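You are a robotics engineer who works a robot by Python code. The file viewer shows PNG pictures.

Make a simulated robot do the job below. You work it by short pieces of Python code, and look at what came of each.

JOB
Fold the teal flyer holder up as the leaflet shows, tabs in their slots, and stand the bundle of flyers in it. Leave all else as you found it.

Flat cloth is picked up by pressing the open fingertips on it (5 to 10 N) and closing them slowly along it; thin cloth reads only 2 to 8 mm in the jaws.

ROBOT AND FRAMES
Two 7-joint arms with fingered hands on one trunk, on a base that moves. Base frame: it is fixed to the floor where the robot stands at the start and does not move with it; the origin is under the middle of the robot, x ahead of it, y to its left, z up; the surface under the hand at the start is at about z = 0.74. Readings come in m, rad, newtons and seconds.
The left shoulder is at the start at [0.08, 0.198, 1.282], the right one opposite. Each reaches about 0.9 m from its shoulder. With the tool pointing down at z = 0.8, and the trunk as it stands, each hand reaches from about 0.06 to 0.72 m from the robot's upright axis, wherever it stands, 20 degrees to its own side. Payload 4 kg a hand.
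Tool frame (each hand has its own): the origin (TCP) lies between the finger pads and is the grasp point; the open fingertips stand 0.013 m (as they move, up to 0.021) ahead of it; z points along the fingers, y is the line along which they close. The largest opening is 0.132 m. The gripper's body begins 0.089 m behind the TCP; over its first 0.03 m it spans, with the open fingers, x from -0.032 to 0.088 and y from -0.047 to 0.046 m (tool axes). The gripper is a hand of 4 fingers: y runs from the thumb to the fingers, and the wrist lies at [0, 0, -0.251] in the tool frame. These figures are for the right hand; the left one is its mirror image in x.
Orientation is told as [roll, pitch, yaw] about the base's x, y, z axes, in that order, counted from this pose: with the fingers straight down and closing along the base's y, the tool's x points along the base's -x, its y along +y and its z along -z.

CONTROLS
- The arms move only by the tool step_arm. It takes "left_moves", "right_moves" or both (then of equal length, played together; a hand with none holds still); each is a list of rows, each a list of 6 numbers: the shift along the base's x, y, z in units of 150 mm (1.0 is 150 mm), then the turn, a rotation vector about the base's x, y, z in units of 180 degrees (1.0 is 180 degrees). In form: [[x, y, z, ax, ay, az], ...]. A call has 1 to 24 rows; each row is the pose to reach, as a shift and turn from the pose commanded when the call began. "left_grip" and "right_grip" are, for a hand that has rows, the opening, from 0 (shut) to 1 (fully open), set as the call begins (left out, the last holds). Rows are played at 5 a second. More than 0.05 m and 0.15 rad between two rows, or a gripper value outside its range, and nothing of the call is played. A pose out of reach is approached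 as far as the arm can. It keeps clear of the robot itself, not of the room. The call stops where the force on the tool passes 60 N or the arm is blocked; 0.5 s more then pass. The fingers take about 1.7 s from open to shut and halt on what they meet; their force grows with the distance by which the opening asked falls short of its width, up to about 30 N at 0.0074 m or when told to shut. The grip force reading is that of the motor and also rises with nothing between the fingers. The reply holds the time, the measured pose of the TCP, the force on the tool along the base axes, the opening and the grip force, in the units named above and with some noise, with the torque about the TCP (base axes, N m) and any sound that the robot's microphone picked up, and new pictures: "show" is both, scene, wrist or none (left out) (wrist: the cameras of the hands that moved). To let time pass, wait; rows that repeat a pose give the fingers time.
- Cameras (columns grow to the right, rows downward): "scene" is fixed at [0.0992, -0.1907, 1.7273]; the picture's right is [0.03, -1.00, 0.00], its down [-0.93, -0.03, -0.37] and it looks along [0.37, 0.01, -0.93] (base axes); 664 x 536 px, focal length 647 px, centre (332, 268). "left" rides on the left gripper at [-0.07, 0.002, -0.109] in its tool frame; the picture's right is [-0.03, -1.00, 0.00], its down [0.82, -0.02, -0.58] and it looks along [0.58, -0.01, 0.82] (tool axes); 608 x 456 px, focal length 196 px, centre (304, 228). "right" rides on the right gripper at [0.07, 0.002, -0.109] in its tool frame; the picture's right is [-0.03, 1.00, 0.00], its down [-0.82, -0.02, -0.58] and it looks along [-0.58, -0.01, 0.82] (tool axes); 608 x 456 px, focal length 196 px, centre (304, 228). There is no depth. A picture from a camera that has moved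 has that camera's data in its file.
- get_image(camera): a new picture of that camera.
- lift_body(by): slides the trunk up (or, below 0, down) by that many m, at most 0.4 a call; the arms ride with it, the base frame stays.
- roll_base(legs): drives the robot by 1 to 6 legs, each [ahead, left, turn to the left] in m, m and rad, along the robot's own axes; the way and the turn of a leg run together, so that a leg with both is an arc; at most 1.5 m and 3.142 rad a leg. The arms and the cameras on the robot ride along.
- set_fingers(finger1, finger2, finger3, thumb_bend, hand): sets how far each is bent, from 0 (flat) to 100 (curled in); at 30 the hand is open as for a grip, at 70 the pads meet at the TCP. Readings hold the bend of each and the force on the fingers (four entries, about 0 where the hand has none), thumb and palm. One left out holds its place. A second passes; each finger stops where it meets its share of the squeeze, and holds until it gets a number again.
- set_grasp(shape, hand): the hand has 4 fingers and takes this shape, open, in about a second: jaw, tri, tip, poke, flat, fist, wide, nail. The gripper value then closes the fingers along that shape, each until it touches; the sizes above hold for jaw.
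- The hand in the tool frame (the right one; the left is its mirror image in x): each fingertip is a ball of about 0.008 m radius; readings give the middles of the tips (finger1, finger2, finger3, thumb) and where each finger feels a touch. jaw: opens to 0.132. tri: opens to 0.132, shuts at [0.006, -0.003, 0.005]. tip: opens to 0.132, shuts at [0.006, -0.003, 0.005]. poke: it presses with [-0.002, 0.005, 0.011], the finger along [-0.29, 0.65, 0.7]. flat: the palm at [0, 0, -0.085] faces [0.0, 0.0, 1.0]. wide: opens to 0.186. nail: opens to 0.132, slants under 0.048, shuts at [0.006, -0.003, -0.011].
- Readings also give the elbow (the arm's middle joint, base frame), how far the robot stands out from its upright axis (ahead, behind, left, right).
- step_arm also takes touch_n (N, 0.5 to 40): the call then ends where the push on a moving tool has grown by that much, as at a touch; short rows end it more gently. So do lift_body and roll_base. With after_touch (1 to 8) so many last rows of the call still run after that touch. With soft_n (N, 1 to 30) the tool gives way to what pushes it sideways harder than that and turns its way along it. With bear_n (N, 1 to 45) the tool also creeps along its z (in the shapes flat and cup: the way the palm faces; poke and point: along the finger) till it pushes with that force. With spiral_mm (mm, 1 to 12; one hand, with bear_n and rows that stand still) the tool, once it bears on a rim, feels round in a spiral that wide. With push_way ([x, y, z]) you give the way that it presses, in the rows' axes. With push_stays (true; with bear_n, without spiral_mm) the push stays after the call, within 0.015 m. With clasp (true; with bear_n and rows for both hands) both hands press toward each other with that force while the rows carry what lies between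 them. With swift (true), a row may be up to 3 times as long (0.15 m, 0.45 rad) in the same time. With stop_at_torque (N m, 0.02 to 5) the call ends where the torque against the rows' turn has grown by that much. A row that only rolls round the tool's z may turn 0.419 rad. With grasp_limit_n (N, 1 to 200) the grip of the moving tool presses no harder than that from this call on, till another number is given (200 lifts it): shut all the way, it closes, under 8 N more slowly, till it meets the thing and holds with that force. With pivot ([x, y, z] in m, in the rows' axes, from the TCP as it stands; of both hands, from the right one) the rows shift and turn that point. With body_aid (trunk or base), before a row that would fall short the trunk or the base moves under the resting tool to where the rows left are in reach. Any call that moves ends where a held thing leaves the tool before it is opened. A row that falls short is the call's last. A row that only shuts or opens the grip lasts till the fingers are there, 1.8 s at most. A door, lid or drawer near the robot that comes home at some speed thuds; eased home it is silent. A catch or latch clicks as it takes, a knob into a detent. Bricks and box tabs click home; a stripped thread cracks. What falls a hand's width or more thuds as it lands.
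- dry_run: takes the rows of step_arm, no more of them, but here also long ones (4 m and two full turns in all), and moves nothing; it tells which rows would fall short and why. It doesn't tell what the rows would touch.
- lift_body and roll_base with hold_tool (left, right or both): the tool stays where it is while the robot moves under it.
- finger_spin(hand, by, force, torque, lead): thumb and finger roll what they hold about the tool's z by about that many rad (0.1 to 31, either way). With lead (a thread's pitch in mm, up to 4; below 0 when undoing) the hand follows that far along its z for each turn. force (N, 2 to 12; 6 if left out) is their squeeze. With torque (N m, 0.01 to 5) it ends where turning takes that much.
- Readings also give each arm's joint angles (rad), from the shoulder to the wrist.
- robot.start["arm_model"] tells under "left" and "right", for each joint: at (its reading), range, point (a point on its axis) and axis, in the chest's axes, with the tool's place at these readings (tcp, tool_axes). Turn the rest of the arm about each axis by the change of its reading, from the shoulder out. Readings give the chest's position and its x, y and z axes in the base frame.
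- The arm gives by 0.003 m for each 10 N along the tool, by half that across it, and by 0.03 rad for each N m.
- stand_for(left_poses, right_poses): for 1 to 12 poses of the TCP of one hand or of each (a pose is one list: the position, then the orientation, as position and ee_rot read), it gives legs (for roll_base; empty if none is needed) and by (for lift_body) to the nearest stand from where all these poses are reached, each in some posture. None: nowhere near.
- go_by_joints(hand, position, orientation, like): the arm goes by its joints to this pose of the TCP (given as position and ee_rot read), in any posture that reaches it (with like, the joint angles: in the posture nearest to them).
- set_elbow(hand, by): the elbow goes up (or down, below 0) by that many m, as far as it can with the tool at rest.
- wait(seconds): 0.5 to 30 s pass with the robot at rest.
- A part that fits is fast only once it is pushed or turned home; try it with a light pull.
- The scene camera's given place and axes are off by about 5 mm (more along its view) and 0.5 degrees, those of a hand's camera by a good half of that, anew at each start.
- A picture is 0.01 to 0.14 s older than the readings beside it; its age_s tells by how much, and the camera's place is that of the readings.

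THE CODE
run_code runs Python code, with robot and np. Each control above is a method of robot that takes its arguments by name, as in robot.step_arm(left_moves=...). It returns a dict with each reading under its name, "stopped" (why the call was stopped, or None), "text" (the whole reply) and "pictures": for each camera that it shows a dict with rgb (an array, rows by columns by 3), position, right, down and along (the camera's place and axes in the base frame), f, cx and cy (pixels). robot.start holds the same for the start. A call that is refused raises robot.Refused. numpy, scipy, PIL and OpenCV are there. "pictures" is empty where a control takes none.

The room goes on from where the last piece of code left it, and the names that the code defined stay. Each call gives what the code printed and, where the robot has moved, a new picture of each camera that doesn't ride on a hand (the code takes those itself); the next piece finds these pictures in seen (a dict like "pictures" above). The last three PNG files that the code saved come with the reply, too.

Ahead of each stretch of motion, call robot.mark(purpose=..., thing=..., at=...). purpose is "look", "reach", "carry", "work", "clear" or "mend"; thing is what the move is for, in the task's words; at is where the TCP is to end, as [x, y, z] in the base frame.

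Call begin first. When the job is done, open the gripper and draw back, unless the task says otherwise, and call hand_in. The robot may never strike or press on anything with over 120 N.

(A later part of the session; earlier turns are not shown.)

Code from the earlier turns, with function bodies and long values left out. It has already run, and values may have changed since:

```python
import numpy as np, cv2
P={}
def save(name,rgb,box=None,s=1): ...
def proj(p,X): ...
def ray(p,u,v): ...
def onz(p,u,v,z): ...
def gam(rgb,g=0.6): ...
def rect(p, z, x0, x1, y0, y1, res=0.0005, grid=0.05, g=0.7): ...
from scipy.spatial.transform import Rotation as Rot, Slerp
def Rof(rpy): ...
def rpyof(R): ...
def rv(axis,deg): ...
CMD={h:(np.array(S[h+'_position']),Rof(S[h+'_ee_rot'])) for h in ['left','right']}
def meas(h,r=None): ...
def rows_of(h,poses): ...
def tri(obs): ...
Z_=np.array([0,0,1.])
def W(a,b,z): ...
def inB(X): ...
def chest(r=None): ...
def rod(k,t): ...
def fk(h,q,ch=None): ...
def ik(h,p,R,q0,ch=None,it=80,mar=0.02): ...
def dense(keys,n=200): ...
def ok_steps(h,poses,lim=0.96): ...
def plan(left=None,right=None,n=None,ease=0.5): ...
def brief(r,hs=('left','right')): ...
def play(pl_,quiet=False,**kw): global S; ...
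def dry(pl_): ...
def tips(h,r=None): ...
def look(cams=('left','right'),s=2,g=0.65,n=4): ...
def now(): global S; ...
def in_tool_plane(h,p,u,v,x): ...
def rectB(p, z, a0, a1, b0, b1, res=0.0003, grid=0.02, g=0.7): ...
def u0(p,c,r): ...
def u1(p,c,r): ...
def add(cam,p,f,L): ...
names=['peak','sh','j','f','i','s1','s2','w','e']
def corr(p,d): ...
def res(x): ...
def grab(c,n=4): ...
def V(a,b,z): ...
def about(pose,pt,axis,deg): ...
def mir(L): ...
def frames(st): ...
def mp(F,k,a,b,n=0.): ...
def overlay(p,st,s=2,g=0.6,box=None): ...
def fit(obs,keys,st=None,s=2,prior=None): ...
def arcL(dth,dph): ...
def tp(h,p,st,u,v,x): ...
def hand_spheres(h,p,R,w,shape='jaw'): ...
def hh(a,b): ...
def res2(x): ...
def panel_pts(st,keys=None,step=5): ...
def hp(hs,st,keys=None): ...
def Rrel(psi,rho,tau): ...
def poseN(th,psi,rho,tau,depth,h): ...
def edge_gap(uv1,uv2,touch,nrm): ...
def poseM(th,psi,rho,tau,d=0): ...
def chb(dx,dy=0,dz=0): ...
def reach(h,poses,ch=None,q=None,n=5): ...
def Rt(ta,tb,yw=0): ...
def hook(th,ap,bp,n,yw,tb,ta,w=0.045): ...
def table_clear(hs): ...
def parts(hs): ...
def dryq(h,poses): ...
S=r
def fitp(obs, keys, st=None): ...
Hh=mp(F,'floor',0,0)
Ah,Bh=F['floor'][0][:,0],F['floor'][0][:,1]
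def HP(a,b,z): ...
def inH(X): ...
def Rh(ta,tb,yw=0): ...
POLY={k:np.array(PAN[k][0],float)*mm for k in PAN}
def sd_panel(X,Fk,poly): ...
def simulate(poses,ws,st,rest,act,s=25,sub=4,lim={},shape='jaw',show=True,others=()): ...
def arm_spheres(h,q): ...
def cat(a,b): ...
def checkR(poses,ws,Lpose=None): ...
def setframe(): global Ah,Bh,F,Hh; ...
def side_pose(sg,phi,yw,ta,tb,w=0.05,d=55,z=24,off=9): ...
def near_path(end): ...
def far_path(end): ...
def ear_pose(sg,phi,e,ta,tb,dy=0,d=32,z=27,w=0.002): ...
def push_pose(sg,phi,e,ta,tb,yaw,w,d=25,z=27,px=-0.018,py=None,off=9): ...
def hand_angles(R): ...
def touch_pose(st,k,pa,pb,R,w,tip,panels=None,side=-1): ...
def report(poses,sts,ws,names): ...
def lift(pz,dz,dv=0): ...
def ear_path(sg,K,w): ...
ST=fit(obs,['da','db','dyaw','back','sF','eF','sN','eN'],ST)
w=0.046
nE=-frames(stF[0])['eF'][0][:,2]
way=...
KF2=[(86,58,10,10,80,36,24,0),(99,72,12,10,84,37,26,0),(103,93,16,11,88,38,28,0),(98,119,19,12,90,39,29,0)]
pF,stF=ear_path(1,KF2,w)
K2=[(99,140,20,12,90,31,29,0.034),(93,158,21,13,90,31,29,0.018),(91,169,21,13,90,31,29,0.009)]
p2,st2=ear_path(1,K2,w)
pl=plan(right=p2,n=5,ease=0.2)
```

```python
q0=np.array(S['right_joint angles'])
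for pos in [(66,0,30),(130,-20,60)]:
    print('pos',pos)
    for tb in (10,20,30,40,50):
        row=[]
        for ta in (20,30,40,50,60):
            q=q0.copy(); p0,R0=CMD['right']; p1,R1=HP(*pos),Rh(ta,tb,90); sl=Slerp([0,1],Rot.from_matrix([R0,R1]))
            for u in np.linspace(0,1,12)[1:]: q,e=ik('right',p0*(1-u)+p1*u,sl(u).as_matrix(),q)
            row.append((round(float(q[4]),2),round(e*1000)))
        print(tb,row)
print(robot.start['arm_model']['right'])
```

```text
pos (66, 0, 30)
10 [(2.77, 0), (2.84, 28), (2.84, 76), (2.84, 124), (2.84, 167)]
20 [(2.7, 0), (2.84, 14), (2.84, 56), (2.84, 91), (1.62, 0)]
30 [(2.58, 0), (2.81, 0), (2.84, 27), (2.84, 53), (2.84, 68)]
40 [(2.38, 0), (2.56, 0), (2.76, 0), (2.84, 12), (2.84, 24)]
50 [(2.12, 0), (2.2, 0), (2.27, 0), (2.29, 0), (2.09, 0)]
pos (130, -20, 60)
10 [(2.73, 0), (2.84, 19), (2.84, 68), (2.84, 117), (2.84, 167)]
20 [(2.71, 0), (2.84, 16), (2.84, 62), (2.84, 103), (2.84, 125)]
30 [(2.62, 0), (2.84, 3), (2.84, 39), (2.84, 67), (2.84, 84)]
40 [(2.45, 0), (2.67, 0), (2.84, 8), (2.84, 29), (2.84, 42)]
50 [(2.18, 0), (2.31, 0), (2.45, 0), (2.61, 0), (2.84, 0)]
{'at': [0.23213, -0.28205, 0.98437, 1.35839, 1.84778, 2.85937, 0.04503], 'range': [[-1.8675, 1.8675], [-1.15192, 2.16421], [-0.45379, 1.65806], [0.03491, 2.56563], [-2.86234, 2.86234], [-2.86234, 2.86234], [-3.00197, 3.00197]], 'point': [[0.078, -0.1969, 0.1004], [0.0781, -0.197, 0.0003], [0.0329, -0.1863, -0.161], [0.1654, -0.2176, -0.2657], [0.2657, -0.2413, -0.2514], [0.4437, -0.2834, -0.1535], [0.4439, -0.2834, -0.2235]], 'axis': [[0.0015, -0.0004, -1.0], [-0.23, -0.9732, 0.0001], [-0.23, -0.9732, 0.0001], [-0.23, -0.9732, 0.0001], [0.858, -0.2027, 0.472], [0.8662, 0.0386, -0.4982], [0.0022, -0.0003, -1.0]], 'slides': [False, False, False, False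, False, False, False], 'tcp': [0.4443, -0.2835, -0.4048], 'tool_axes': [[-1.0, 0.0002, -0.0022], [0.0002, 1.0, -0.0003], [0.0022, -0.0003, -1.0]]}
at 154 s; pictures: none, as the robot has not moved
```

```python
ST.update(sF=85.,eF=86.)
def tip_anchor(st,k,pa,pb,R,w,tip,panels=('front','rim','inner'),idx=None,back=0.03):
    Fq=frames(st); nrm=-Fq[k][0][:,2]
    p=mp(Fq,k,pa,pb,-9.)-R@np.array([tip[0]*0.018,tip[1]*(w/2+0.008),0.005])
    idx=np.r_[0:14,28:42] if idx is None else idx
    for it in range(80):
        X,rad=hand_spheres('right',p,R,w); c=min((sd_panel(X[idx],Fq[n],POLY[n])-rad[idx]).min() for n in panels)
        if c>-1e-4: break
        p=p+nrm*0.0004
    return (p,R)
def design(ST0):
    w=0.030; out=[];sts=[];ws=[]
    A=[(0,160,-52,5,42,86),(14,160,-52,8,42,84),(30,160,-50,13,42,74),(50,160,-45,21,42,58),(70,160,-34,27,41,44),(88,161,-18,30,40,34)]
    for ps,a,b,ta,tb,yw in A:
        st={**ST0,'front':ps}; out.append(tip_anchor(st,'inner',a,b,Rh(ta,tb,yw),w,(-1,1))); sts.append(st); ws.append(w)
    B=[(25,5,152,-24,30,38,24,w),(45,15,152,-18,30,36,16,w),(62,28,152,-14,27,33,8,w),(76,44,151,-12,22,29,3,0.028),(86,62,150,-12,17,24,0,0.018),(90,78,149,-12,13,21,0,0.011),(90,90,149,-12,11,20,0,0.008)]
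    for r2,r3,a,b,ta,tb,yw,ww in B:
        st={**ST0,'front':90,'rim':r2,'inner':r3}; out.append(tip_anchor(st,'inner',a,b,Rh(ta,tb,yw),ww,(1,1))); sts.append(st); ws.append(ww)
    return out,sts,ws
STu={**ST,'back':91.,'sF':87.,'eF':91.}
pD,stD,wD=design(STu)
def rep2(poses,sts,ws):
    for (p,R),st,w in zip(poses,sts,ws):
        X,rad=hand_spheres('right',p,R,w); Fq=frames(st); o=[]
        for nm,i0 in (('f2',0),('f3',14),('f1',28),('th',42)):
            best=min(((sd_panel(X[i0:i0+14],Fq[n],POLY[n])-rad[i0:i0+14]).min(),n) for n in ('front','rim','inner'))
            i=i0+int((sd_panel(X[i0:i0+14],Fq[best[1]],POLY[best[1]])-rad[i0:i0+14]).argmin()); L=(X[i]-Fq[best[1]][1])@Fq[best[1]][0]*1000
            o.append('%s %d%s#%d(%d,%d,%d)'%(nm,round(best[0]*1000),best[1][0],i-i0,*L))
        oth={n:round((sd_panel(X,Fq[n],POLY[n])-rad).min()*1000) for n in ('back','sN','sF','eN','eF','floor')}
        print((round(st['front']),round(st['rim']),round(st['inner'])),inH(p),' '.join(o),{k:v for k,v in oth.items() if v<20},'tab',table_clear((X,rad)))
rep2(pD,stD,wD)
Lup=about(meas('left'),Hh,Bh,91.-ST['back']); print(inH(Lup[0]),np.round(Lup[1][:,2],3))
checkR(pD,wD,Lup); reach('left',[Lup])
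```

```text
(0, 0, 0) [181.1 -39.2   4.8] f2 0i#11(159,-63,-9) f3 9i#13(165,-17,17) f1 20i#11(195,-65,-14) th 22i#13(201,-19,12) {} tab 3.2
(14, 0, 0) [182.9 -39.7  25.4] f2 0i#11(160,-63,-9) f3 5i#13(175,-18,13) f1 25i#11(192,-66,-25) th 26i#13(208,-20,-1) {} tab 6.4
(30, 0, 0) [181.2 -40.6  43.8] f2 0i#11(160,-61,-10) f3 8i#13(189,-17,0) f1 31i#10(182,-74,-36) th 38i#13(210,-24,-29) {} tab 18.3
(50, 0, 0) [170.2 -40.9  59.1] f2 0i#9(164,-66,-8) f3 29i#13(192,-16,-31) f1 35i#9(162,-80,-41) th 58i#13(190,-30,-64) {} tab 33.1
(70, 0, 0) [147.  -35.   71.5] f2 0i#9(170,-53,-11) f3 46i#13(176,-9,-54) f1 25i#9(150,-73,-34) th 69i#13(156,-29,-77) {} tab 46.9
(88, 0, 0) [114.7 -22.8  79.7] f2 0i#9(175,-36,-11) f3 48i#13(157,1,-57) f1 9i#9(148,-58,-20) th 57i#13(131,-21,-66) {} tab 53.0
(90, 25, 5) [81.9 -6.7 94.1] f2 11i#13(174,1,-19) f3 41i#13(144,16,-50) f1 0i#13(152,-24,-8) th 31r#13(124,-9,-40) {} tab 65.1
(90, 45, 15) [68.5 -1.8 82.5] f2 20i#13(161,9,-29) f3 28r#13(127,20,-37) f1 0i#13(151,-17,-8) th 12f#13(128,-7,-17) {} tab 52.1
(90, 62, 28) [60.4  0.9 65.8] f2 20i#13(147,15,-28) f3 10r#13(112,21,-18) f1 0i#13(152,-13,-8) th -1f#13(111,-8,-8) {'back': 18, 'eN': 7, 'eF': 19} tab 35.8
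(90, 76, 44) [59.4  2.3 49.5] f2 12i#13(138,19,-21) f3 3f#13(114,21,-11) f1 0i#13(151,-12,-8) th -2f#13(97,-9,-6) {'back': 17, 'eN': 0, 'eF': 7} tab 21.6
(90, 86, 62) [60.9  2.4 38.4] f2 4i#13(135,20,-12) f3 0f#13(104,20,-8) f1 0i#13(149,-11,-9) th -4f#13(90,-11,-4) {'back': 19, 'eN': -2, 'eF': 1, 'floor': 13} tab 14.4
(90, 90, 78) [63.9  3.  34.1] f2 0i#13(136,21,-9) f3 -1f#13(101,21,-8) f1 0i#13(149,-12,-9) th -4f#13(88,-12,-5) {'eN': -1, 'eF': 1, 'floor': 11} tab 12.5
(90, 90, 90) [65.2  3.2 32.2] f2 0i#13(136,21,-9) f3 -1f#13(99,21,-8) f1 2i#13(148,-11,-11) th -3f#13(87,-12,-5) {'eN': -1, 'eF': 1, 'floor': 10} tab 11.5
[  2.4   1.2 125.3] [ 0.324  0.381 -0.866]
(clear,q5,q7,err) [(58, 2.2, 0.8, 0), (58, 2.25, 0.8, 0), (64, 2.34, 1.0, 0), (74, 2.48, 1.3, 0), (63, 2.58, 1.5, 0), (36, 2.6, 1.7, 0), (0, 2.6, 1.8, 0), (-6, 2.63, 2.0, 0), (-14, 2.63, 2.0, 0), (-24, 2.6, 2.0, 0), (-35, 2.57, 2.0, 0), (-50, 2.52, 1.9, 0), (-55, 2.49, 1.9, 0)]
   [-0.48 -0.39  0.94  1.4   1.8   2.26 -0.81] err 0.000 elbow [-0.02  0.17  1.  ] wrist [0.24 0.03 1.08]
at 154 s; pictures: none, as the robot has not moved
```

```python
print(np.round(meas('left')[1],3), S['left_ee_rot'], Bh, Hh)
print(np.round(Lup[1],3))
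```

```text
[[-0.246 -0.924  0.293]
 [-0.947  0.293  0.129]
 [-0.205 -0.245 -0.947]] [-0.162, -0.006, -0.136] [ 0.9922 -0.1245  0.    ] [0.3217 0.1332 0.7409]
[[-0.234 -0.917  0.324]
 [-0.855  0.353  0.381]
 [-0.464 -0.188 -0.866]]
at 154 s; pictures: none, as the robot has not moved
```

```python
R0=np.diag([-1.,1.,-1.])
import types
used={}
for n,f in list(globals().items()):
    if isinstance(f,types.FunctionType) and f.__globals__ is globals():
        def names(c):
            s=set(c.co_names)
            for k in c.co_consts:
                if isinstance(k,types.CodeType): s|=names(k)
            return s
        for g in names(f.__code__):
            if g in globals() and not callable(globals()[g]) and not isinstance(globals()[g],types.ModuleType): used.setdefault(g,[]).append(n)
print({k:v[:4] for k,v in used.items()})
print(np.round(meas('left')[1],3)); print(np.round(meas('right')[1]-CMD['right'][1],3))
Lup=about(meas('left'),Hh,Bh,91.-ST['back']); print(inH(Lup[0]),np.round(Lup[1][:,2]@np.array([Ah,Bh,Z_]).T,3))
checkR(pD,wD,Lup); reach('left',[Lup])
```

```text
{'CAL': ['grab'], 'B_': ['W', 'inB', 'rectB', 'V'], 'O_': ['W', 'inB', 'brief', 'rectB'], 'A_': ['W', 'inB', 'rectB', 'V'], 'Z_': ['W', 'inB', 'rectB', 'res'], 'R0': ['Rof', 'rpyof'], 'S': ['meas', 'chest', 'play', 'tips'], 'CMD': ['rows_of', 'ok_steps', 'plan', 'brief'], 'AMn': ['fk', 'ik'], 'robot': ['play', 'dry', 'now', '_grab'], 'P': ['look', 'fit', 'edge_gap', 'fitp'], 'OBS': ['add', 'res'], 'TL': ['res'], 'cams': ['res', 'res2'], 'P1': ['res'], 'mm': ['frames', 'mp', 'panel_pts', 'HP'], 'HING': ['frames'], 'PAN': ['overlay', 'panel_pts'], 'x': ['fit', 'fitp', 'simulate', 'hand_angles'], 'ST': ['fit', 'Rh', 'hook', 'fitp'], 'Hh': ['arcL', 'poseN', 'poseM', 'HP'], 'Ex': ['arcL'], 'Rc': ['arcL'],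 'Bh': ['arcL', 'poseN', 'poseM', 'HP'], 'pc': ['arcL'], 'piv': ['arcL'], 'TOBS': ['res2'], 'angN': ['Rrel'], 'Rb': ['Rrel', 'Rt'], 'N_': ['poseN', 'poseM'], 'CE': ['poseN'], 'cN': ['poseN', 'poseM'], 'pm': ['edge_gap'], 'Rm': ['edge_gap'], 'Cc': ['poseM'], 'Ah': ['HP', 'inH', 'setframe'], 'WID': ['simulate'], 'POLY': ['simulate', 'touch_pose', 'report', 'ear_path'], 'F': ['side_pose', 'setframe']}
[[-0.991  0.135 -0.016]
 [ 0.136  0.978 -0.161]
 [-0.006 -0.161 -0.987]]
[[-0.003 -0.    -0.002]
 [-0.002  0.001 -0.006]
 [ 0.006  0.001 -0.003]]
[  2.4   1.2 125.3] [-0.116  0.004 -0.993]
(clear,q5,q7,err) [(106, 2.2, 0.8, 0), (107, 2.25, 0.8, 0), (114, 2.34, 1.0, 0), (114, 2.48, 1.3, 0), (80, 2.58, 1.5, 0), (43, 2.6, 1.7, 0), (2, 2.6, 1.8, 0), (-7, 2.63, 2.0, 0), (-8, 2.63, 2.0, 0), (-3, 2.6, 2.0, 0), (-4, 2.57, 2.0, 0), (-11, 2.52, 1.9, 0), (-13, 2.49, 1.9, 0)]
   [-0.24 -0.35  1.29  0.96  2.08  2.44 -2.45] err 0.000 elbow [0.03 0.17 1.05] wrist [0.32 0.1  1.12]
at 154 s; pictures: none, as the robot has not moved
```

```python
def near_pairs(poses,ws,Lp):
    ql,_=ik('left',*Lp,S['left_joint angles']); Ls=cat(hand_spheres('left',*Lp,0.002,'nail'),arm_spheres('left',ql)); q=np.array(S['right_joint angles']);prev=CMD['right']
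    for (p,R),w in zip(poses,ws):
        sl=Slerp([0,1],Rot.from_matrix([prev[1],R]))
        for u in (0.34,0.67,1): q,e=ik('right',prev[0]*(1-u)+p*u,sl(u).as_matrix(),q)
        prev=(p,R); X,rad=cat(hand_spheres('right',p,R,w),arm_spheres('right',q))
        D=np.linalg.norm(X[:,None]-Ls[0][None],axis=-1)-rad[:,None]-Ls[1][None]; i,j=np.unravel_index(D.argmin(),D.shape); print(round(D.min()*1000),i,j,inH(X[i]),inH(Ls[0][j]),round(q[4],2),round(e*1000))
pL,RL=meas('left'); pinch=pL+RL@np.array([0,0.001,-0.0125]); print(inH(pinch))
def Lpose(back,rot):
    Q=rv(Bh,back-ST['back']); pn=Hh+Q@(pinch-Hh); R=rv(Bh,rot)@RL
    return (pn-R@np.array([0,0.001,-0.0125]),R)
Lup=Lpose(91,1.); print(inH(Lup[0]))
near_pairs(pD,wD,Lup)
```

```text
[-34.8   1.2 133.4]
[  5.7   1.2 125.6]
132 84 77 [ 197.4 -207.4  190.8] [ -22.9 -195.3  305.2] 2.2 0
134 84 77 [ 208.9 -207.9  210.4] [ -22.9 -195.3  305.2] 2.25 0
139 74 47 [ 166.  -131.8  170.3] [ 39.5 -17.5 183. ] 2.34 0
120 8 51 [138.3 -72.7  73.8] [ 32.3 -17.2 149.6] 2.48 0
86 9 51 [114.5 -53.6  91.9] [ 32.3 -17.2 149.6] 2.58 0
49 8 51 [ 86.  -42.1 112.1] [ 32.3 -17.2 149.6] 2.6 0
7 7 51 [ 57.2 -25.5 137.2] [ 32.3 -17.2 149.6] 2.6 0
-2 5 51 [ 49.9 -25.2 141.4] [ 32.3 -17.2 149.6] 2.63 0
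-1 4 51 [ 46.7 -19.5 133.2] [ 32.3 -17.2 149.6] 2.63 0
4 2 51 [ 51.  -19.4 130.9] [ 32.3 -17.2 149.6] 2.6 0
3 58 51 [ 64.9 -26.6 143.9] [ 32.3 -17.2 149.6] 2.57 0
-1 58 51 [ 60.9 -20.6 140.9] [ 32.3 -17.2 149.6] 2.52 0
-4 64 49 [ 62.  -25.5 157.7] [ 35.9 -17.4 166.3] 2.49 0
at 154 s; pictures: none, as the robot has not moved
```

```python
def design(ST0,A,B):
    out=[];sts=[];ws=[]
    for ps,a,b,ta,tb,yw,ww in A:
        st={**ST0,'front':ps}; out.append(tip_anchor(st,'inner',a,b,Rh(ta,tb,yw),ww,(-1,1))); sts.append(st); ws.append(ww)
    for r2,r3,a,b,ta,tb,yw,ww in B:
        st={**ST0,'front':90,'rim':r2,'inner':r3}; out.append(tip_anchor(st,'inner',a,b,Rh(ta,tb,yw),ww,(1,1))); sts.append(st); ws.append(ww)
    return out,sts,ws
w=0.040
KA2=[(0,160,-52,5,42,86,w),(14,160,-52,8,42,84,w),(30,160,-50,14,42,74,w),(50,160,-45,23,42,58,w),(70,160,-34,31,42,42,w),(88,163,-16,36,42,30,w)]
KB2=[(25,5,151,-30,38,43,20,w),(45,15,150,-27,38,43,12,w),(62,28,149,-24,35,42,6,w),(76,44,149,-21,30,40,2,0.038),(86,62,149,-19,25,38,0,0.026),(90,78,149,-18,22,36,0,0.016),(90,90,149,-18,21,35,0,0.009)]
pD,stD,wD=design(STu,KA2,KB2); rep2(pD,stD,wD); near_pairs(pD,wD,Lup)
print(dryq('right',pD))
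```

```text
(0, 0, 0) [181.7 -35.5   7.6] f2 0i#11(159,-62,-9) f3 15i#13(167,-10,23) f1 20i#11(195,-64,-14) th 27i#13(202,-12,19) {} tab 3.2
(14, 0, 0) [184.  -36.   28.2] f2 0i#11(160,-62,-9) f3 13i#13(179,-10,19) f1 25i#11(193,-65,-25) th 30i#13(211,-13,3) {} tab 6.4
(30, 0, 0) [183.5 -37.   46.2] f2 0i#11(161,-60,-10) f3 16i#13(196,-9,1) f1 31i#10(182,-73,-36) th 42i#13(216,-17,-27) {} tab 17.9
(50, 0, 0) [173.8 -37.8  59.7] f2 0i#9(166,-65,-9) f3 37i#13(199,-9,-36) f1 35i#9(162,-79,-42) th 64i#13(195,-23,-69) {} tab 32.3
(70, 0, 0) [149.3 -33.4  69.3] f2 0i#9(171,-53,-11) f3 55i#13(176,-6,-63) f1 23i#9(148,-73,-31) th 75i#13(154,-26,-84) {} tab 44.6
(88, 0, 0) [113.5 -20.5  76.8] f2 0i#9(177,-33,-10) f3 54i#13(151,4,-63) f1 2i#9(150,-56,-13) th 58i#13(124,-18,-66) {} tab 45.7
(90, 25, 5) [ 89.9 -14.   87.7] f2 17i#13(171,-5,-25) f3 49i#13(127,8,-57) f1 0i#13(151,-29,-8) th 34f#13(129,-15,-40) {} tab 53.1
(90, 45, 15) [ 77.1 -13.3  75.4] f2 25i#13(154,-1,-33) f3 31f#13(138,7,-34) f1 0i#13(149,-27,-8) th 16f#13(115,-18,-25) {} tab 39.3
(90, 62, 28) [ 69.7 -11.9  60.6] f2 22i#13(138,2,-30) f3 19r#13(95,6,-17) f1 0i#13(149,-24,-8) th 8f#13(100,-19,-16) {'sN': 14, 'eN': 10} tab 24.6
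(90, 76, 44) [67.4 -9.7 46.4] f2 13i#13(129,6,-21) f3 16f#13(108,8,-25) f1 0i#13(149,-20,-8) th 6f#13(88,-19,-14) {'sN': 8, 'eN': 8, 'floor': 15} tab 12.1
(90, 86, 62) [67.1 -7.9 37.6] f2 3i#13(127,9,-11) f3 11f#13(103,9,-19) f1 0i#13(148,-18,-9) th 2f#13(83,-18,-10) {'sN': 5, 'eN': 4, 'eF': 13, 'floor': 9} tab 7.4
(90, 90, 78) [65.4 -6.4 34.5] f2 0i#13(128,11,-8) f3 5f#13(102,11,-13) f1 4i#13(149,-18,-12) th -3f#13(83,-18,-5) {'sN': 5, 'eN': -1, 'eF': 7, 'floor': 6} tab 7.3
(90, 90, 90) [62.9 -6.1 32.8] f2 0i#13(129,11,-9) f3 -1f#13(102,11,-7) f1 8i#13(148,-17,-16) th -9f#13(83,-17,0) {'sN': 4, 'eN': -6, 'eF': 1, 'floor': 5} tab 7.1
131 84 77 [ 198.  -203.7  193.7] [ -22.9 -195.3  305.2] 2.21 0
134 84 77 [ 210.  -204.3  213.2] [ -22.9 -195.3  305.2] 2.26 0
140 74 47 [ 170.5 -128.2  172.8] [ 39.5 -17.5 183. ] 2.38 0
121 9 51 [138.5 -65.7  69.3] [ 32.3 -17.2 149.6] 2.55 0
86 9 51 [114.9 -53.2  92.7] [ 32.3 -17.2 149.6] 2.66 0
46 9 51 [ 83.4 -33.7 109. ] [ 32.3 -17.2 149.6] 2.68 0
19 9 51 [ 63.9 -21.8 124.8] [ 32.3 -17.2 149.6] 2.62 0
16 7 51 [ 59.7 -28.3 125.9] [ 32.3 -17.2 149.6] 2.59 0
18 5 51 [ 57.5 -34.1 123.5] [ 32.3 -17.2 149.6] 2.55 0
23 4 51 [ 57.3 -33.4 114.6] [ 32.3 -17.2 149.6] 2.53 0
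27 3 51 [ 58.4 -33.6 110.3] [ 32.3 -17.2 149.6] 2.5 0
25 1 51 [ 61.8 -40.2 119.2] [ 32.3 -17.2 149.6] 2.49 0
23 1 51 [ 58.4 -38.5 117.7] [ 32.3 -17.2 149.6] 2.49 0
every row is in reach
at 154 s; pictures: scene
```

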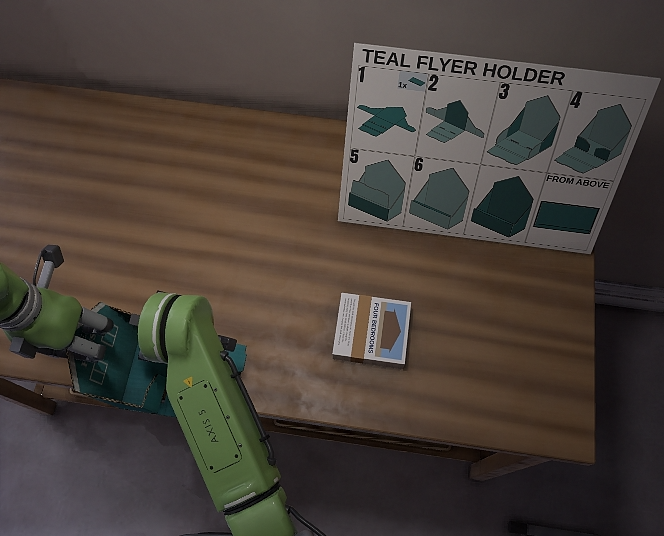

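```python
hk=pD[0]
pre=(hk[0]-Bh*0.021-Z_*0.002,hk[1])
way=[(HP(60,57,44),Rh(19,13,90)),(HP(84,56,58),Rh(16,14,90)),(HP(116,46,86),Rh(12,18,89)),(HP(160,-10,80),Rh(7,32,87)),(pre[0]+Z_*0.026-Bh*0.002,hk[1]),pre]
plU=plan(right=way,n=17,ease=0.6); print(len(plU['right']))
report(plU['right'],[ST]*24,[min(0.04,0.012+0.008*i) for i in range(24)],['sF','eF','eN','front','inner']); checkR(plU['right'],[0.04]*24)
print([table_clear(hand_spheres('right',*p,0.04)) for p in plU['right'][-5:]])
robot.mark(purpose='reach',thing='front wall of the teal flyer holder',at=list(map(float,pre[0])))
r=play(plU,right_grip=0.040/0.132)
look(['left','right']); P['scene']=grab('scene',4)
save('ovr.png',overlay(P['right'],ST)); save('ovl.png',overlay(P['left'],ST,s=3,box=(250,20,500,290)));save('ovs.png',overlay(P['scene'],ST,s=4,box=(50,280,260,490)))
```

```text
17
[54.8 57.9 41.7] {'sF': (-5, 27, -34, 112), 'eF': (-5, 41, -8, 155), 'front': (18, 41)} low 18
[64.5 56.7 46.2] {'sF': (-3, 27, -36, 123), 'eF': (-1, 26, -41, 122)} low 22
[76.3 56.4 52.9] {'sF': (2, 27), 'eF': (-9, 11, -38, 172)} low 28
[89.  55.3 62.2] {'sF': (16, 27), 'eF': (0, 13, -36, 170)} low 37
[102.5  52.   76.5] {'eF': (16, 13)} low 50
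[115.3  46.4  86. ] {} low 59
[126.9  37.4  85.7] {} low 58
[138.3  24.2  84.7] {} low 56
[148.8   9.   83. ] {} low 53
[157.8  -6.   80.7] {} low 50
[165.4 -20.8  75.9] {} low 44
[172.9 -37.5  64.5] {} low 32
[178.5 -50.9  50.5] {} low 17
[181.4 -57.8  36.9] {'inner': (14, 13)} low 3
[181.8 -58.5  25.2] {'inner': (8, 13)} low -9
[181.8 -57.8  14.2] {'inner': (8, 13)} low -20
[181.7 -56.5   5.6] {'inner': (12, 13)} low -29
(clear,q5,q7,err) [(31, 2.78, 0.1, 0), (38, 2.74, 0.1, 0), (47, 2.69, 0.1, 0), (58, 2.64, 0.1, 0), (71, 2.58, 0.0, 0), (82, 2.51, 0.0, 0), (88, 2.48, 0.1, 0), (95, 2.44, 0.1, 0), (105, 2.4, 0.2, 0), (116, 2.35, 0.3, 0), (120, 2.3, 0.4, 0), (125, 2.26, 0.5, 0), (128, 2.21, 0.6, 0), (133, 2.16, 0.7, 0), (137, 2.15, 0.8, 0), (141, 2.16, 0.8, 0), (145, 2.16, 0.8, 0)]
[32.2, 30.0, 26.6, 18.8, 10.3]
t 157.6 stopped None
left abz [  -1.6 -177.1  121.2] err [ 0.5 -0.1  1.4] dR 0.008 F [-1.5 -0.8  8.8] w 0.0019 ff [20.2, 20.6, 18.5, 0.0, 22.7, 0.0] q [ 0.01 -0.34  1.25  0.98  2.36  2.45 -2.61]
right abz [ 208.1 -241.3    6.1] err [-0.8 -1.8  0.5] dR 0.006 F [ 0.4 -0.2  0.1] w 0.0409 ff [0.0, 0.1, 0.0, 0.0, 0.1, 0.1] q [-0.86 -0.54  0.31  1.81  2.15  1.35  0.84]
  > left_still pressing with: 9
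  > left_touch: [[-0.0201, 0.0036, -0.0101], [0.0167, 0.0028, -0.0105], [0.0218, 0.0001, -0.0081], [-0.018, -0.0003, -0.0066]]
  > right joints allow a turn about the tool's z of: [2.094, -4.014]
at 158 s; pictures: scene, ovr.png, ovl.png, ovs.png
```

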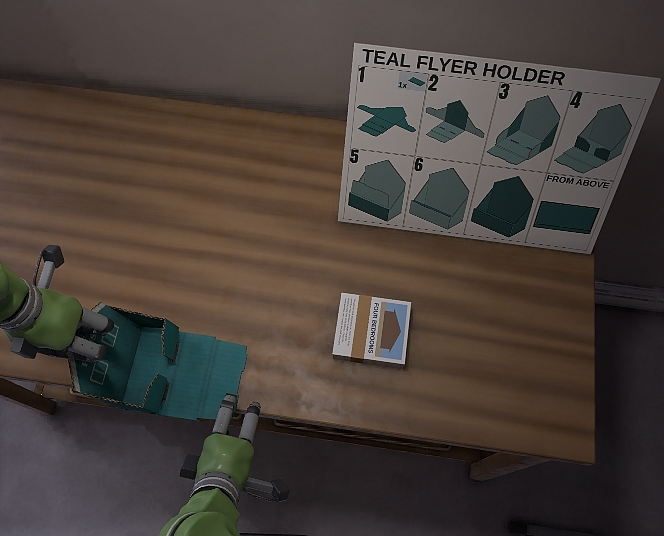

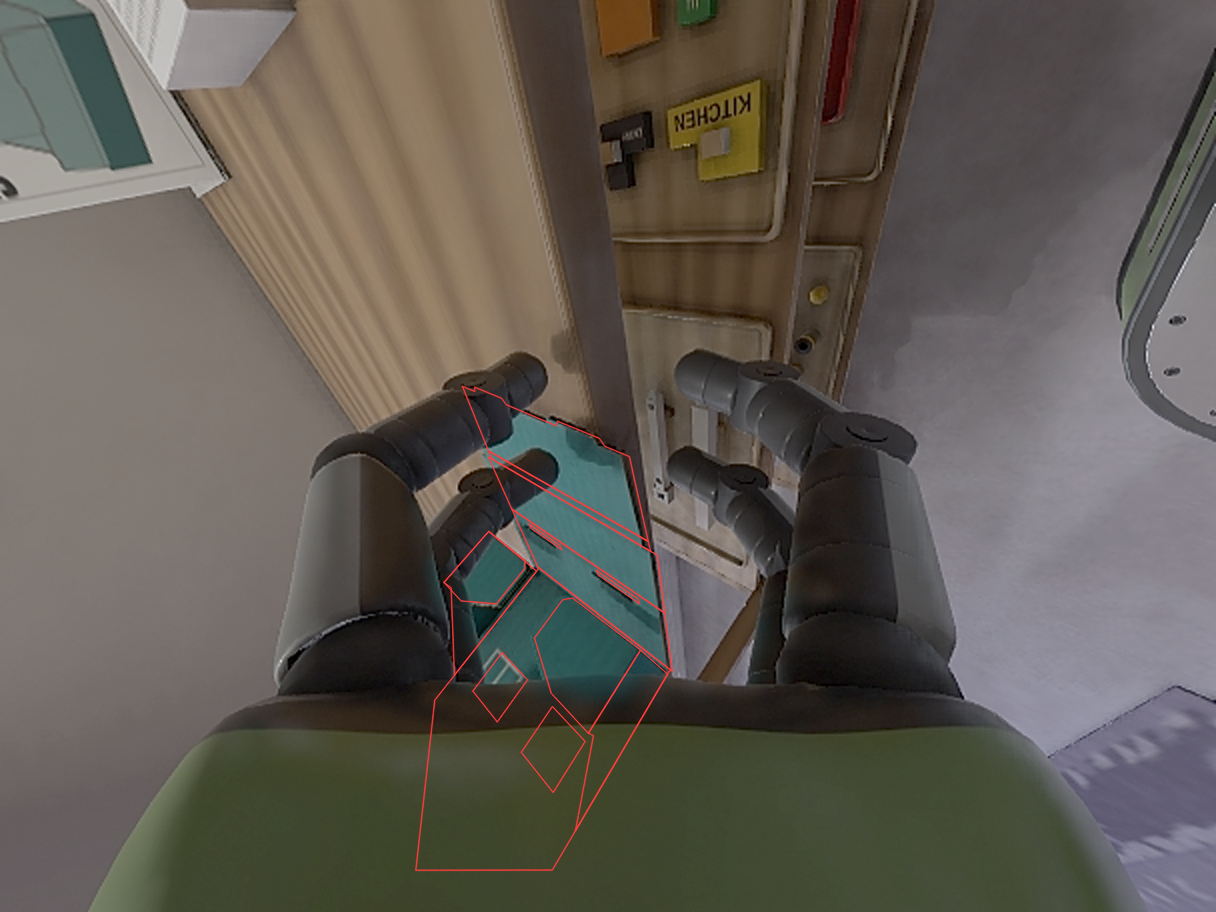

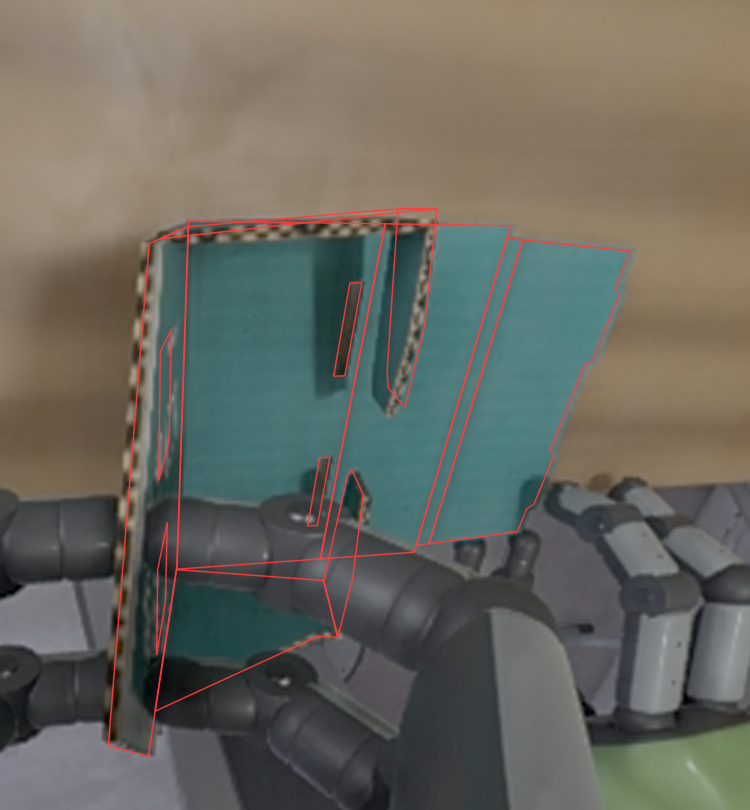

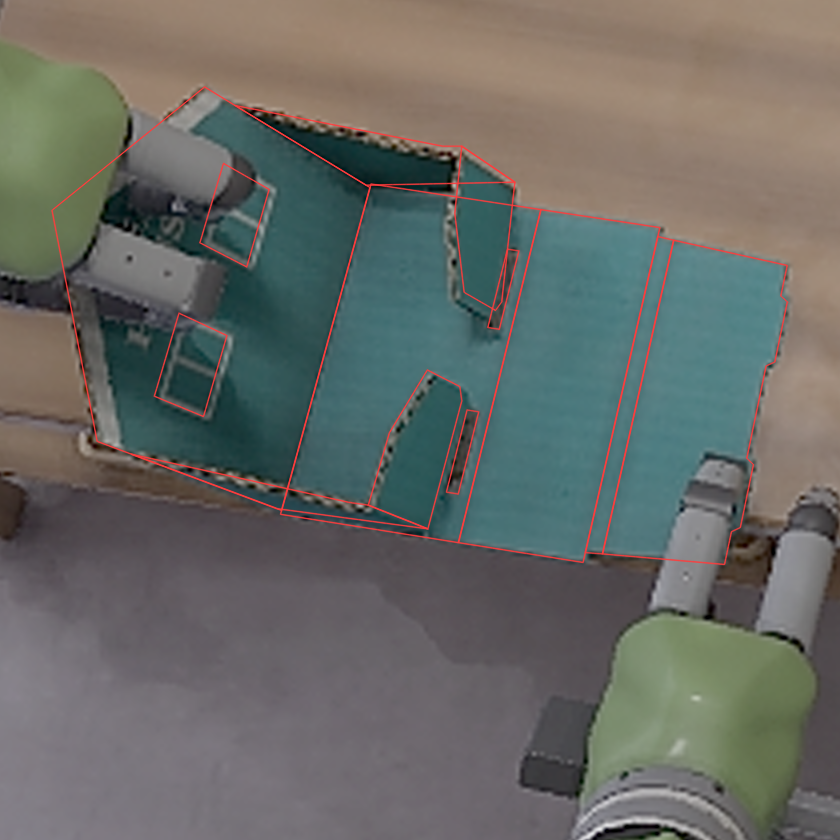

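```python
ST.update(sF=87.,eF=88.,sN=88.,eN=88.)
pL,RL=meas('left'); pinch=pL+RL@np.array([0,0.001,-0.0125]); print(inH(pinch))
CMD['left']=meas('left')
s_=np.arange(1,8)/7; s_=0.5*s_+0.5*(3*s_**2-2*s_**3)
pl={'left':[Lpose(ST['back']+(91.-ST['back'])*u,2.*u) for u in s_]}
robot.mark(purpose='work',thing='back of the teal flyer holder',at=list(map(float,pl['left'][-1][0])))
r=play(pl,bear_n=9,push_stays=True)
look(['left','right']); P['scene']=grab('scene',4)
STu={**ST,'back':91.}
save('ovr.png',overlay(P['right'],STu)); save('ovl.png',overlay(P['left'],STu,s=3,box=(200,20,500,290)));save('ovs.png',overlay(P['scene'],STu,s=4,box=(50,280,260,490)))
pL,RL=meas('left'); print(inH(pL+RL@np.array([0,0.001,-0.0125])))
```

```text
[-33.3   0.3 133.4]
t 159.6 stopped None
left abz [  37.  -178.2  122.3] err [0. 0. 0.] dR 0.000 F [-1.1  0.1  3.7] w 0.0024 ff [18.4, 20.7, 16.0, 0.1, 22.9, 0.0] q [-0.1  -0.35  1.25  1.01  2.32  2.46 -2.51]
right abz [ 208.2 -241.6    5.7] err [-0.7 -2.1  0.1] dR 0.007 F [ 0.9 -0.   0.4] w 0.0409 ff [0.0, 0.0, 0.0, 0.1, 0.0, 0.0] q [-0.86 -0.54  0.31  1.81  2.15  1.35  0.84]
  > left_still pressing with: 9
  > left_touch: [[-0.0186, 0.0031, -0.0093], [0.0181, 0.0032, -0.0085], [0.0206, -0.0006, -0.0091], [-0.0131, 0.0, -0.007]]
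  > left joints allow a turn about the tool's z of: [0.524, -5.76]
[  5.8   0.2 134.6]
at 160 s; pictures: scene, ovr.png, ovl.png, ovs.png
```

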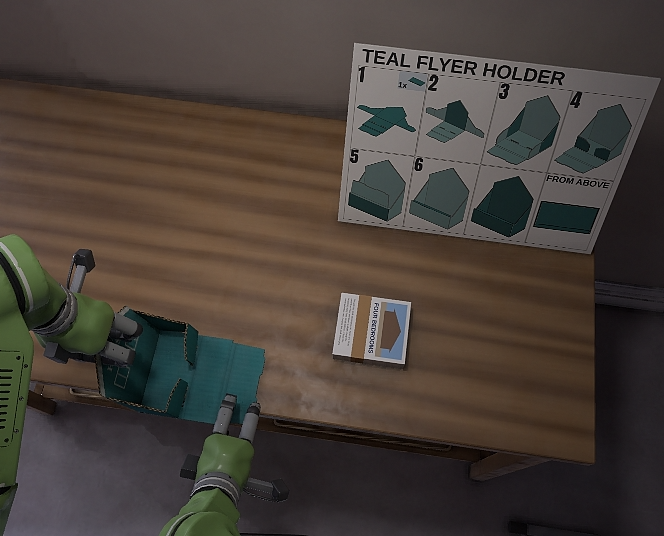

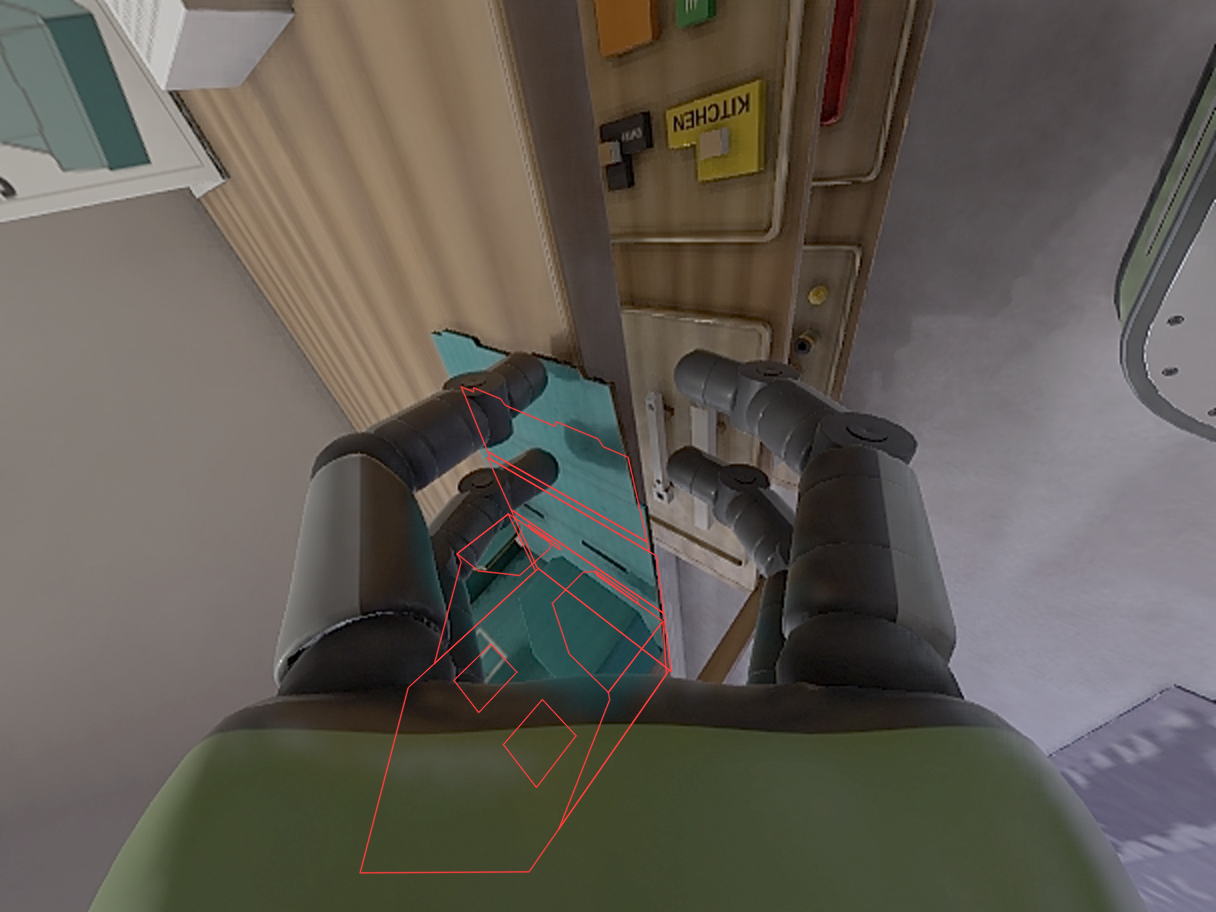

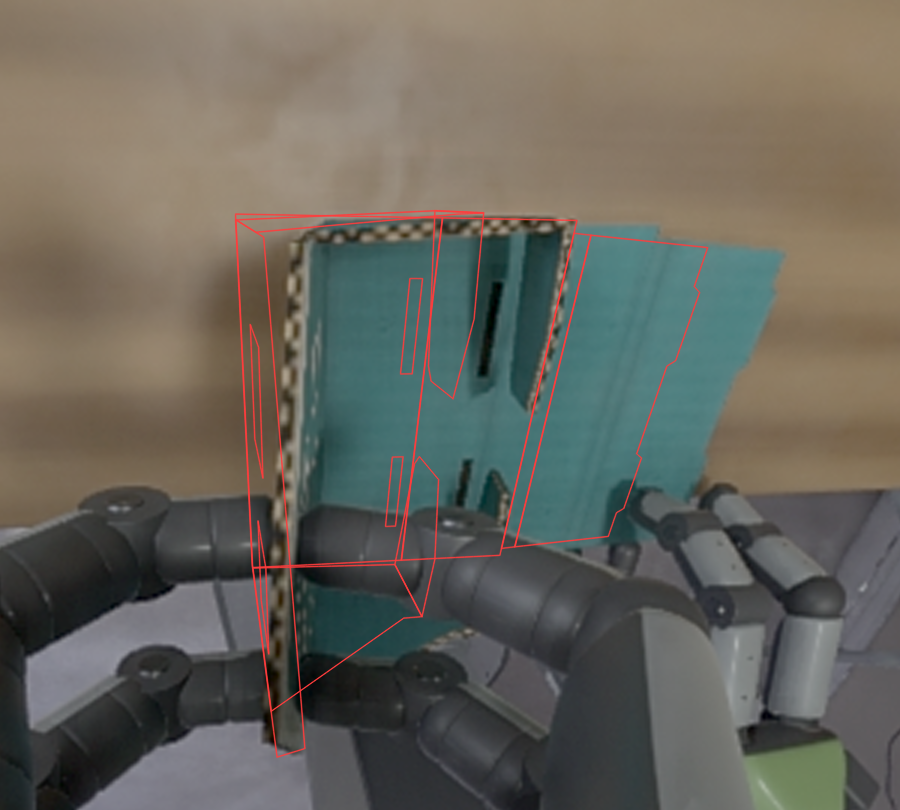

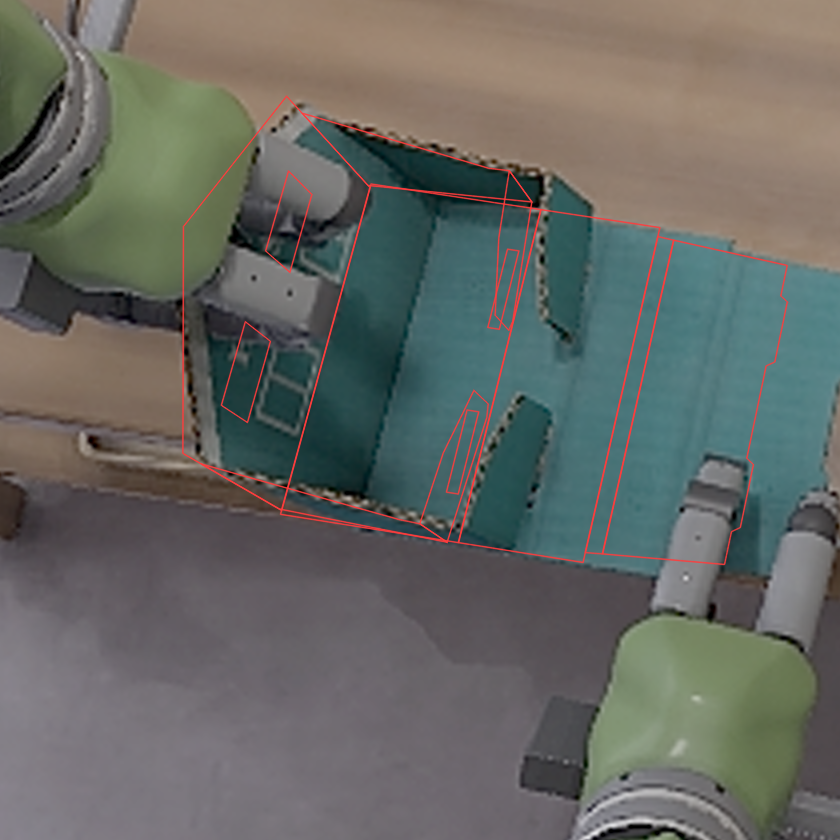

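```python
look(['left','right']); print(S['left_mean force'] if 'left_mean force' in S else '', S['left_fingertips'])
def u2(x,y,box,s): return (2*(x/s+box[0]),2*(y/s+box[1]))
bl=(200,20);bs=(50,280)
obs=[('left','floor',62.3,48,*u2(497,281,bl,3)),('left','floor',62.3,16,*u2(484,377,bl,3)),('left','floor',62.3,-16,*u2(467,460,bl,3)),('left','front',117.3,65.7,*u2(659,227,bl,3)),('left','inner',170,58.3,*u2(784,253,bl,3)),('left','back',-114,64.2,*u2(297,242,bl,3)),('left','sF',-46,129.8,*u2(570,224,bl,3)),
('right','inner',170,58.3,433,334),('right','inner',170,-58.3,613,383),('right','floor',62.3,-48,627,569),('right','floor',62.3,-16,582,541),
('scene','floor',0,65.7,*u2(440,200,bs,4)),('scene','front',117.3,65.7,*u2(736,241,bs,4)),('scene','sF',-46,129.8,*u2(547,175,bs,4)),('scene','sN',-46,-129.8,*u2(452,527,bs,4)),('scene','back',-114,-64.2,*u2(199,459,bs,4)),('scene','back',-114,64.2,*u2(302,105,bs,4))]
ST=fit(obs,['da','db','dyaw','back','sF','sN'],{**ST,'da':58,'back':80}); setframe()
save('ovr.png',overlay(P['right'],ST)); save('ovl.png',overlay(P['left'],ST,s=3,box=(200,20,500,290)));save('ovs.png',overlay(P['scene'],ST,s=4,box=(60,280,290,490)))
pL,RL=meas('left'); print(inH(pL+RL@np.array([0,0.001,-0.0125])),np.round(RL[:,2]@np.array([Ah,Bh,Z_]).T,3),np.round(RL[:,0]@np.array([Ah,Bh,Z_]).T,3))
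```

```text
[[-0.0177, 0.0095, -0.0122], [0.0174, 0.0096, -0.0121], [0.0183, -0.0059, -0.0138], [-0.0167, -0.0056, -0.0129]]
{'da': 59.1, 'db': -179.8, 'dyaw': -1.4, 'back': 78.4, 'sF': 88.3, 'sN': 87.9} res [ 0.4  0.  -0.7 -0.5  0.4 -1.4 -0.5 -1.1 -0.5 -1.  -0.8  0.1  0.4  0.3  2.4 -0.7  2.   0.   2.7  0.3  2.5 -0.1  1.2 -0.7 -0.3 -0.2  0.6 -0.5  2.6  0.3  0.6
  0.2  0.3 -0.5]
[-24.7   1.  134.6] [ 0.125 -0.001 -0.992] [-0.008 -1.     0.   ]
at 160 s; pictures: ovr.png, ovl.png, ovs.png
```

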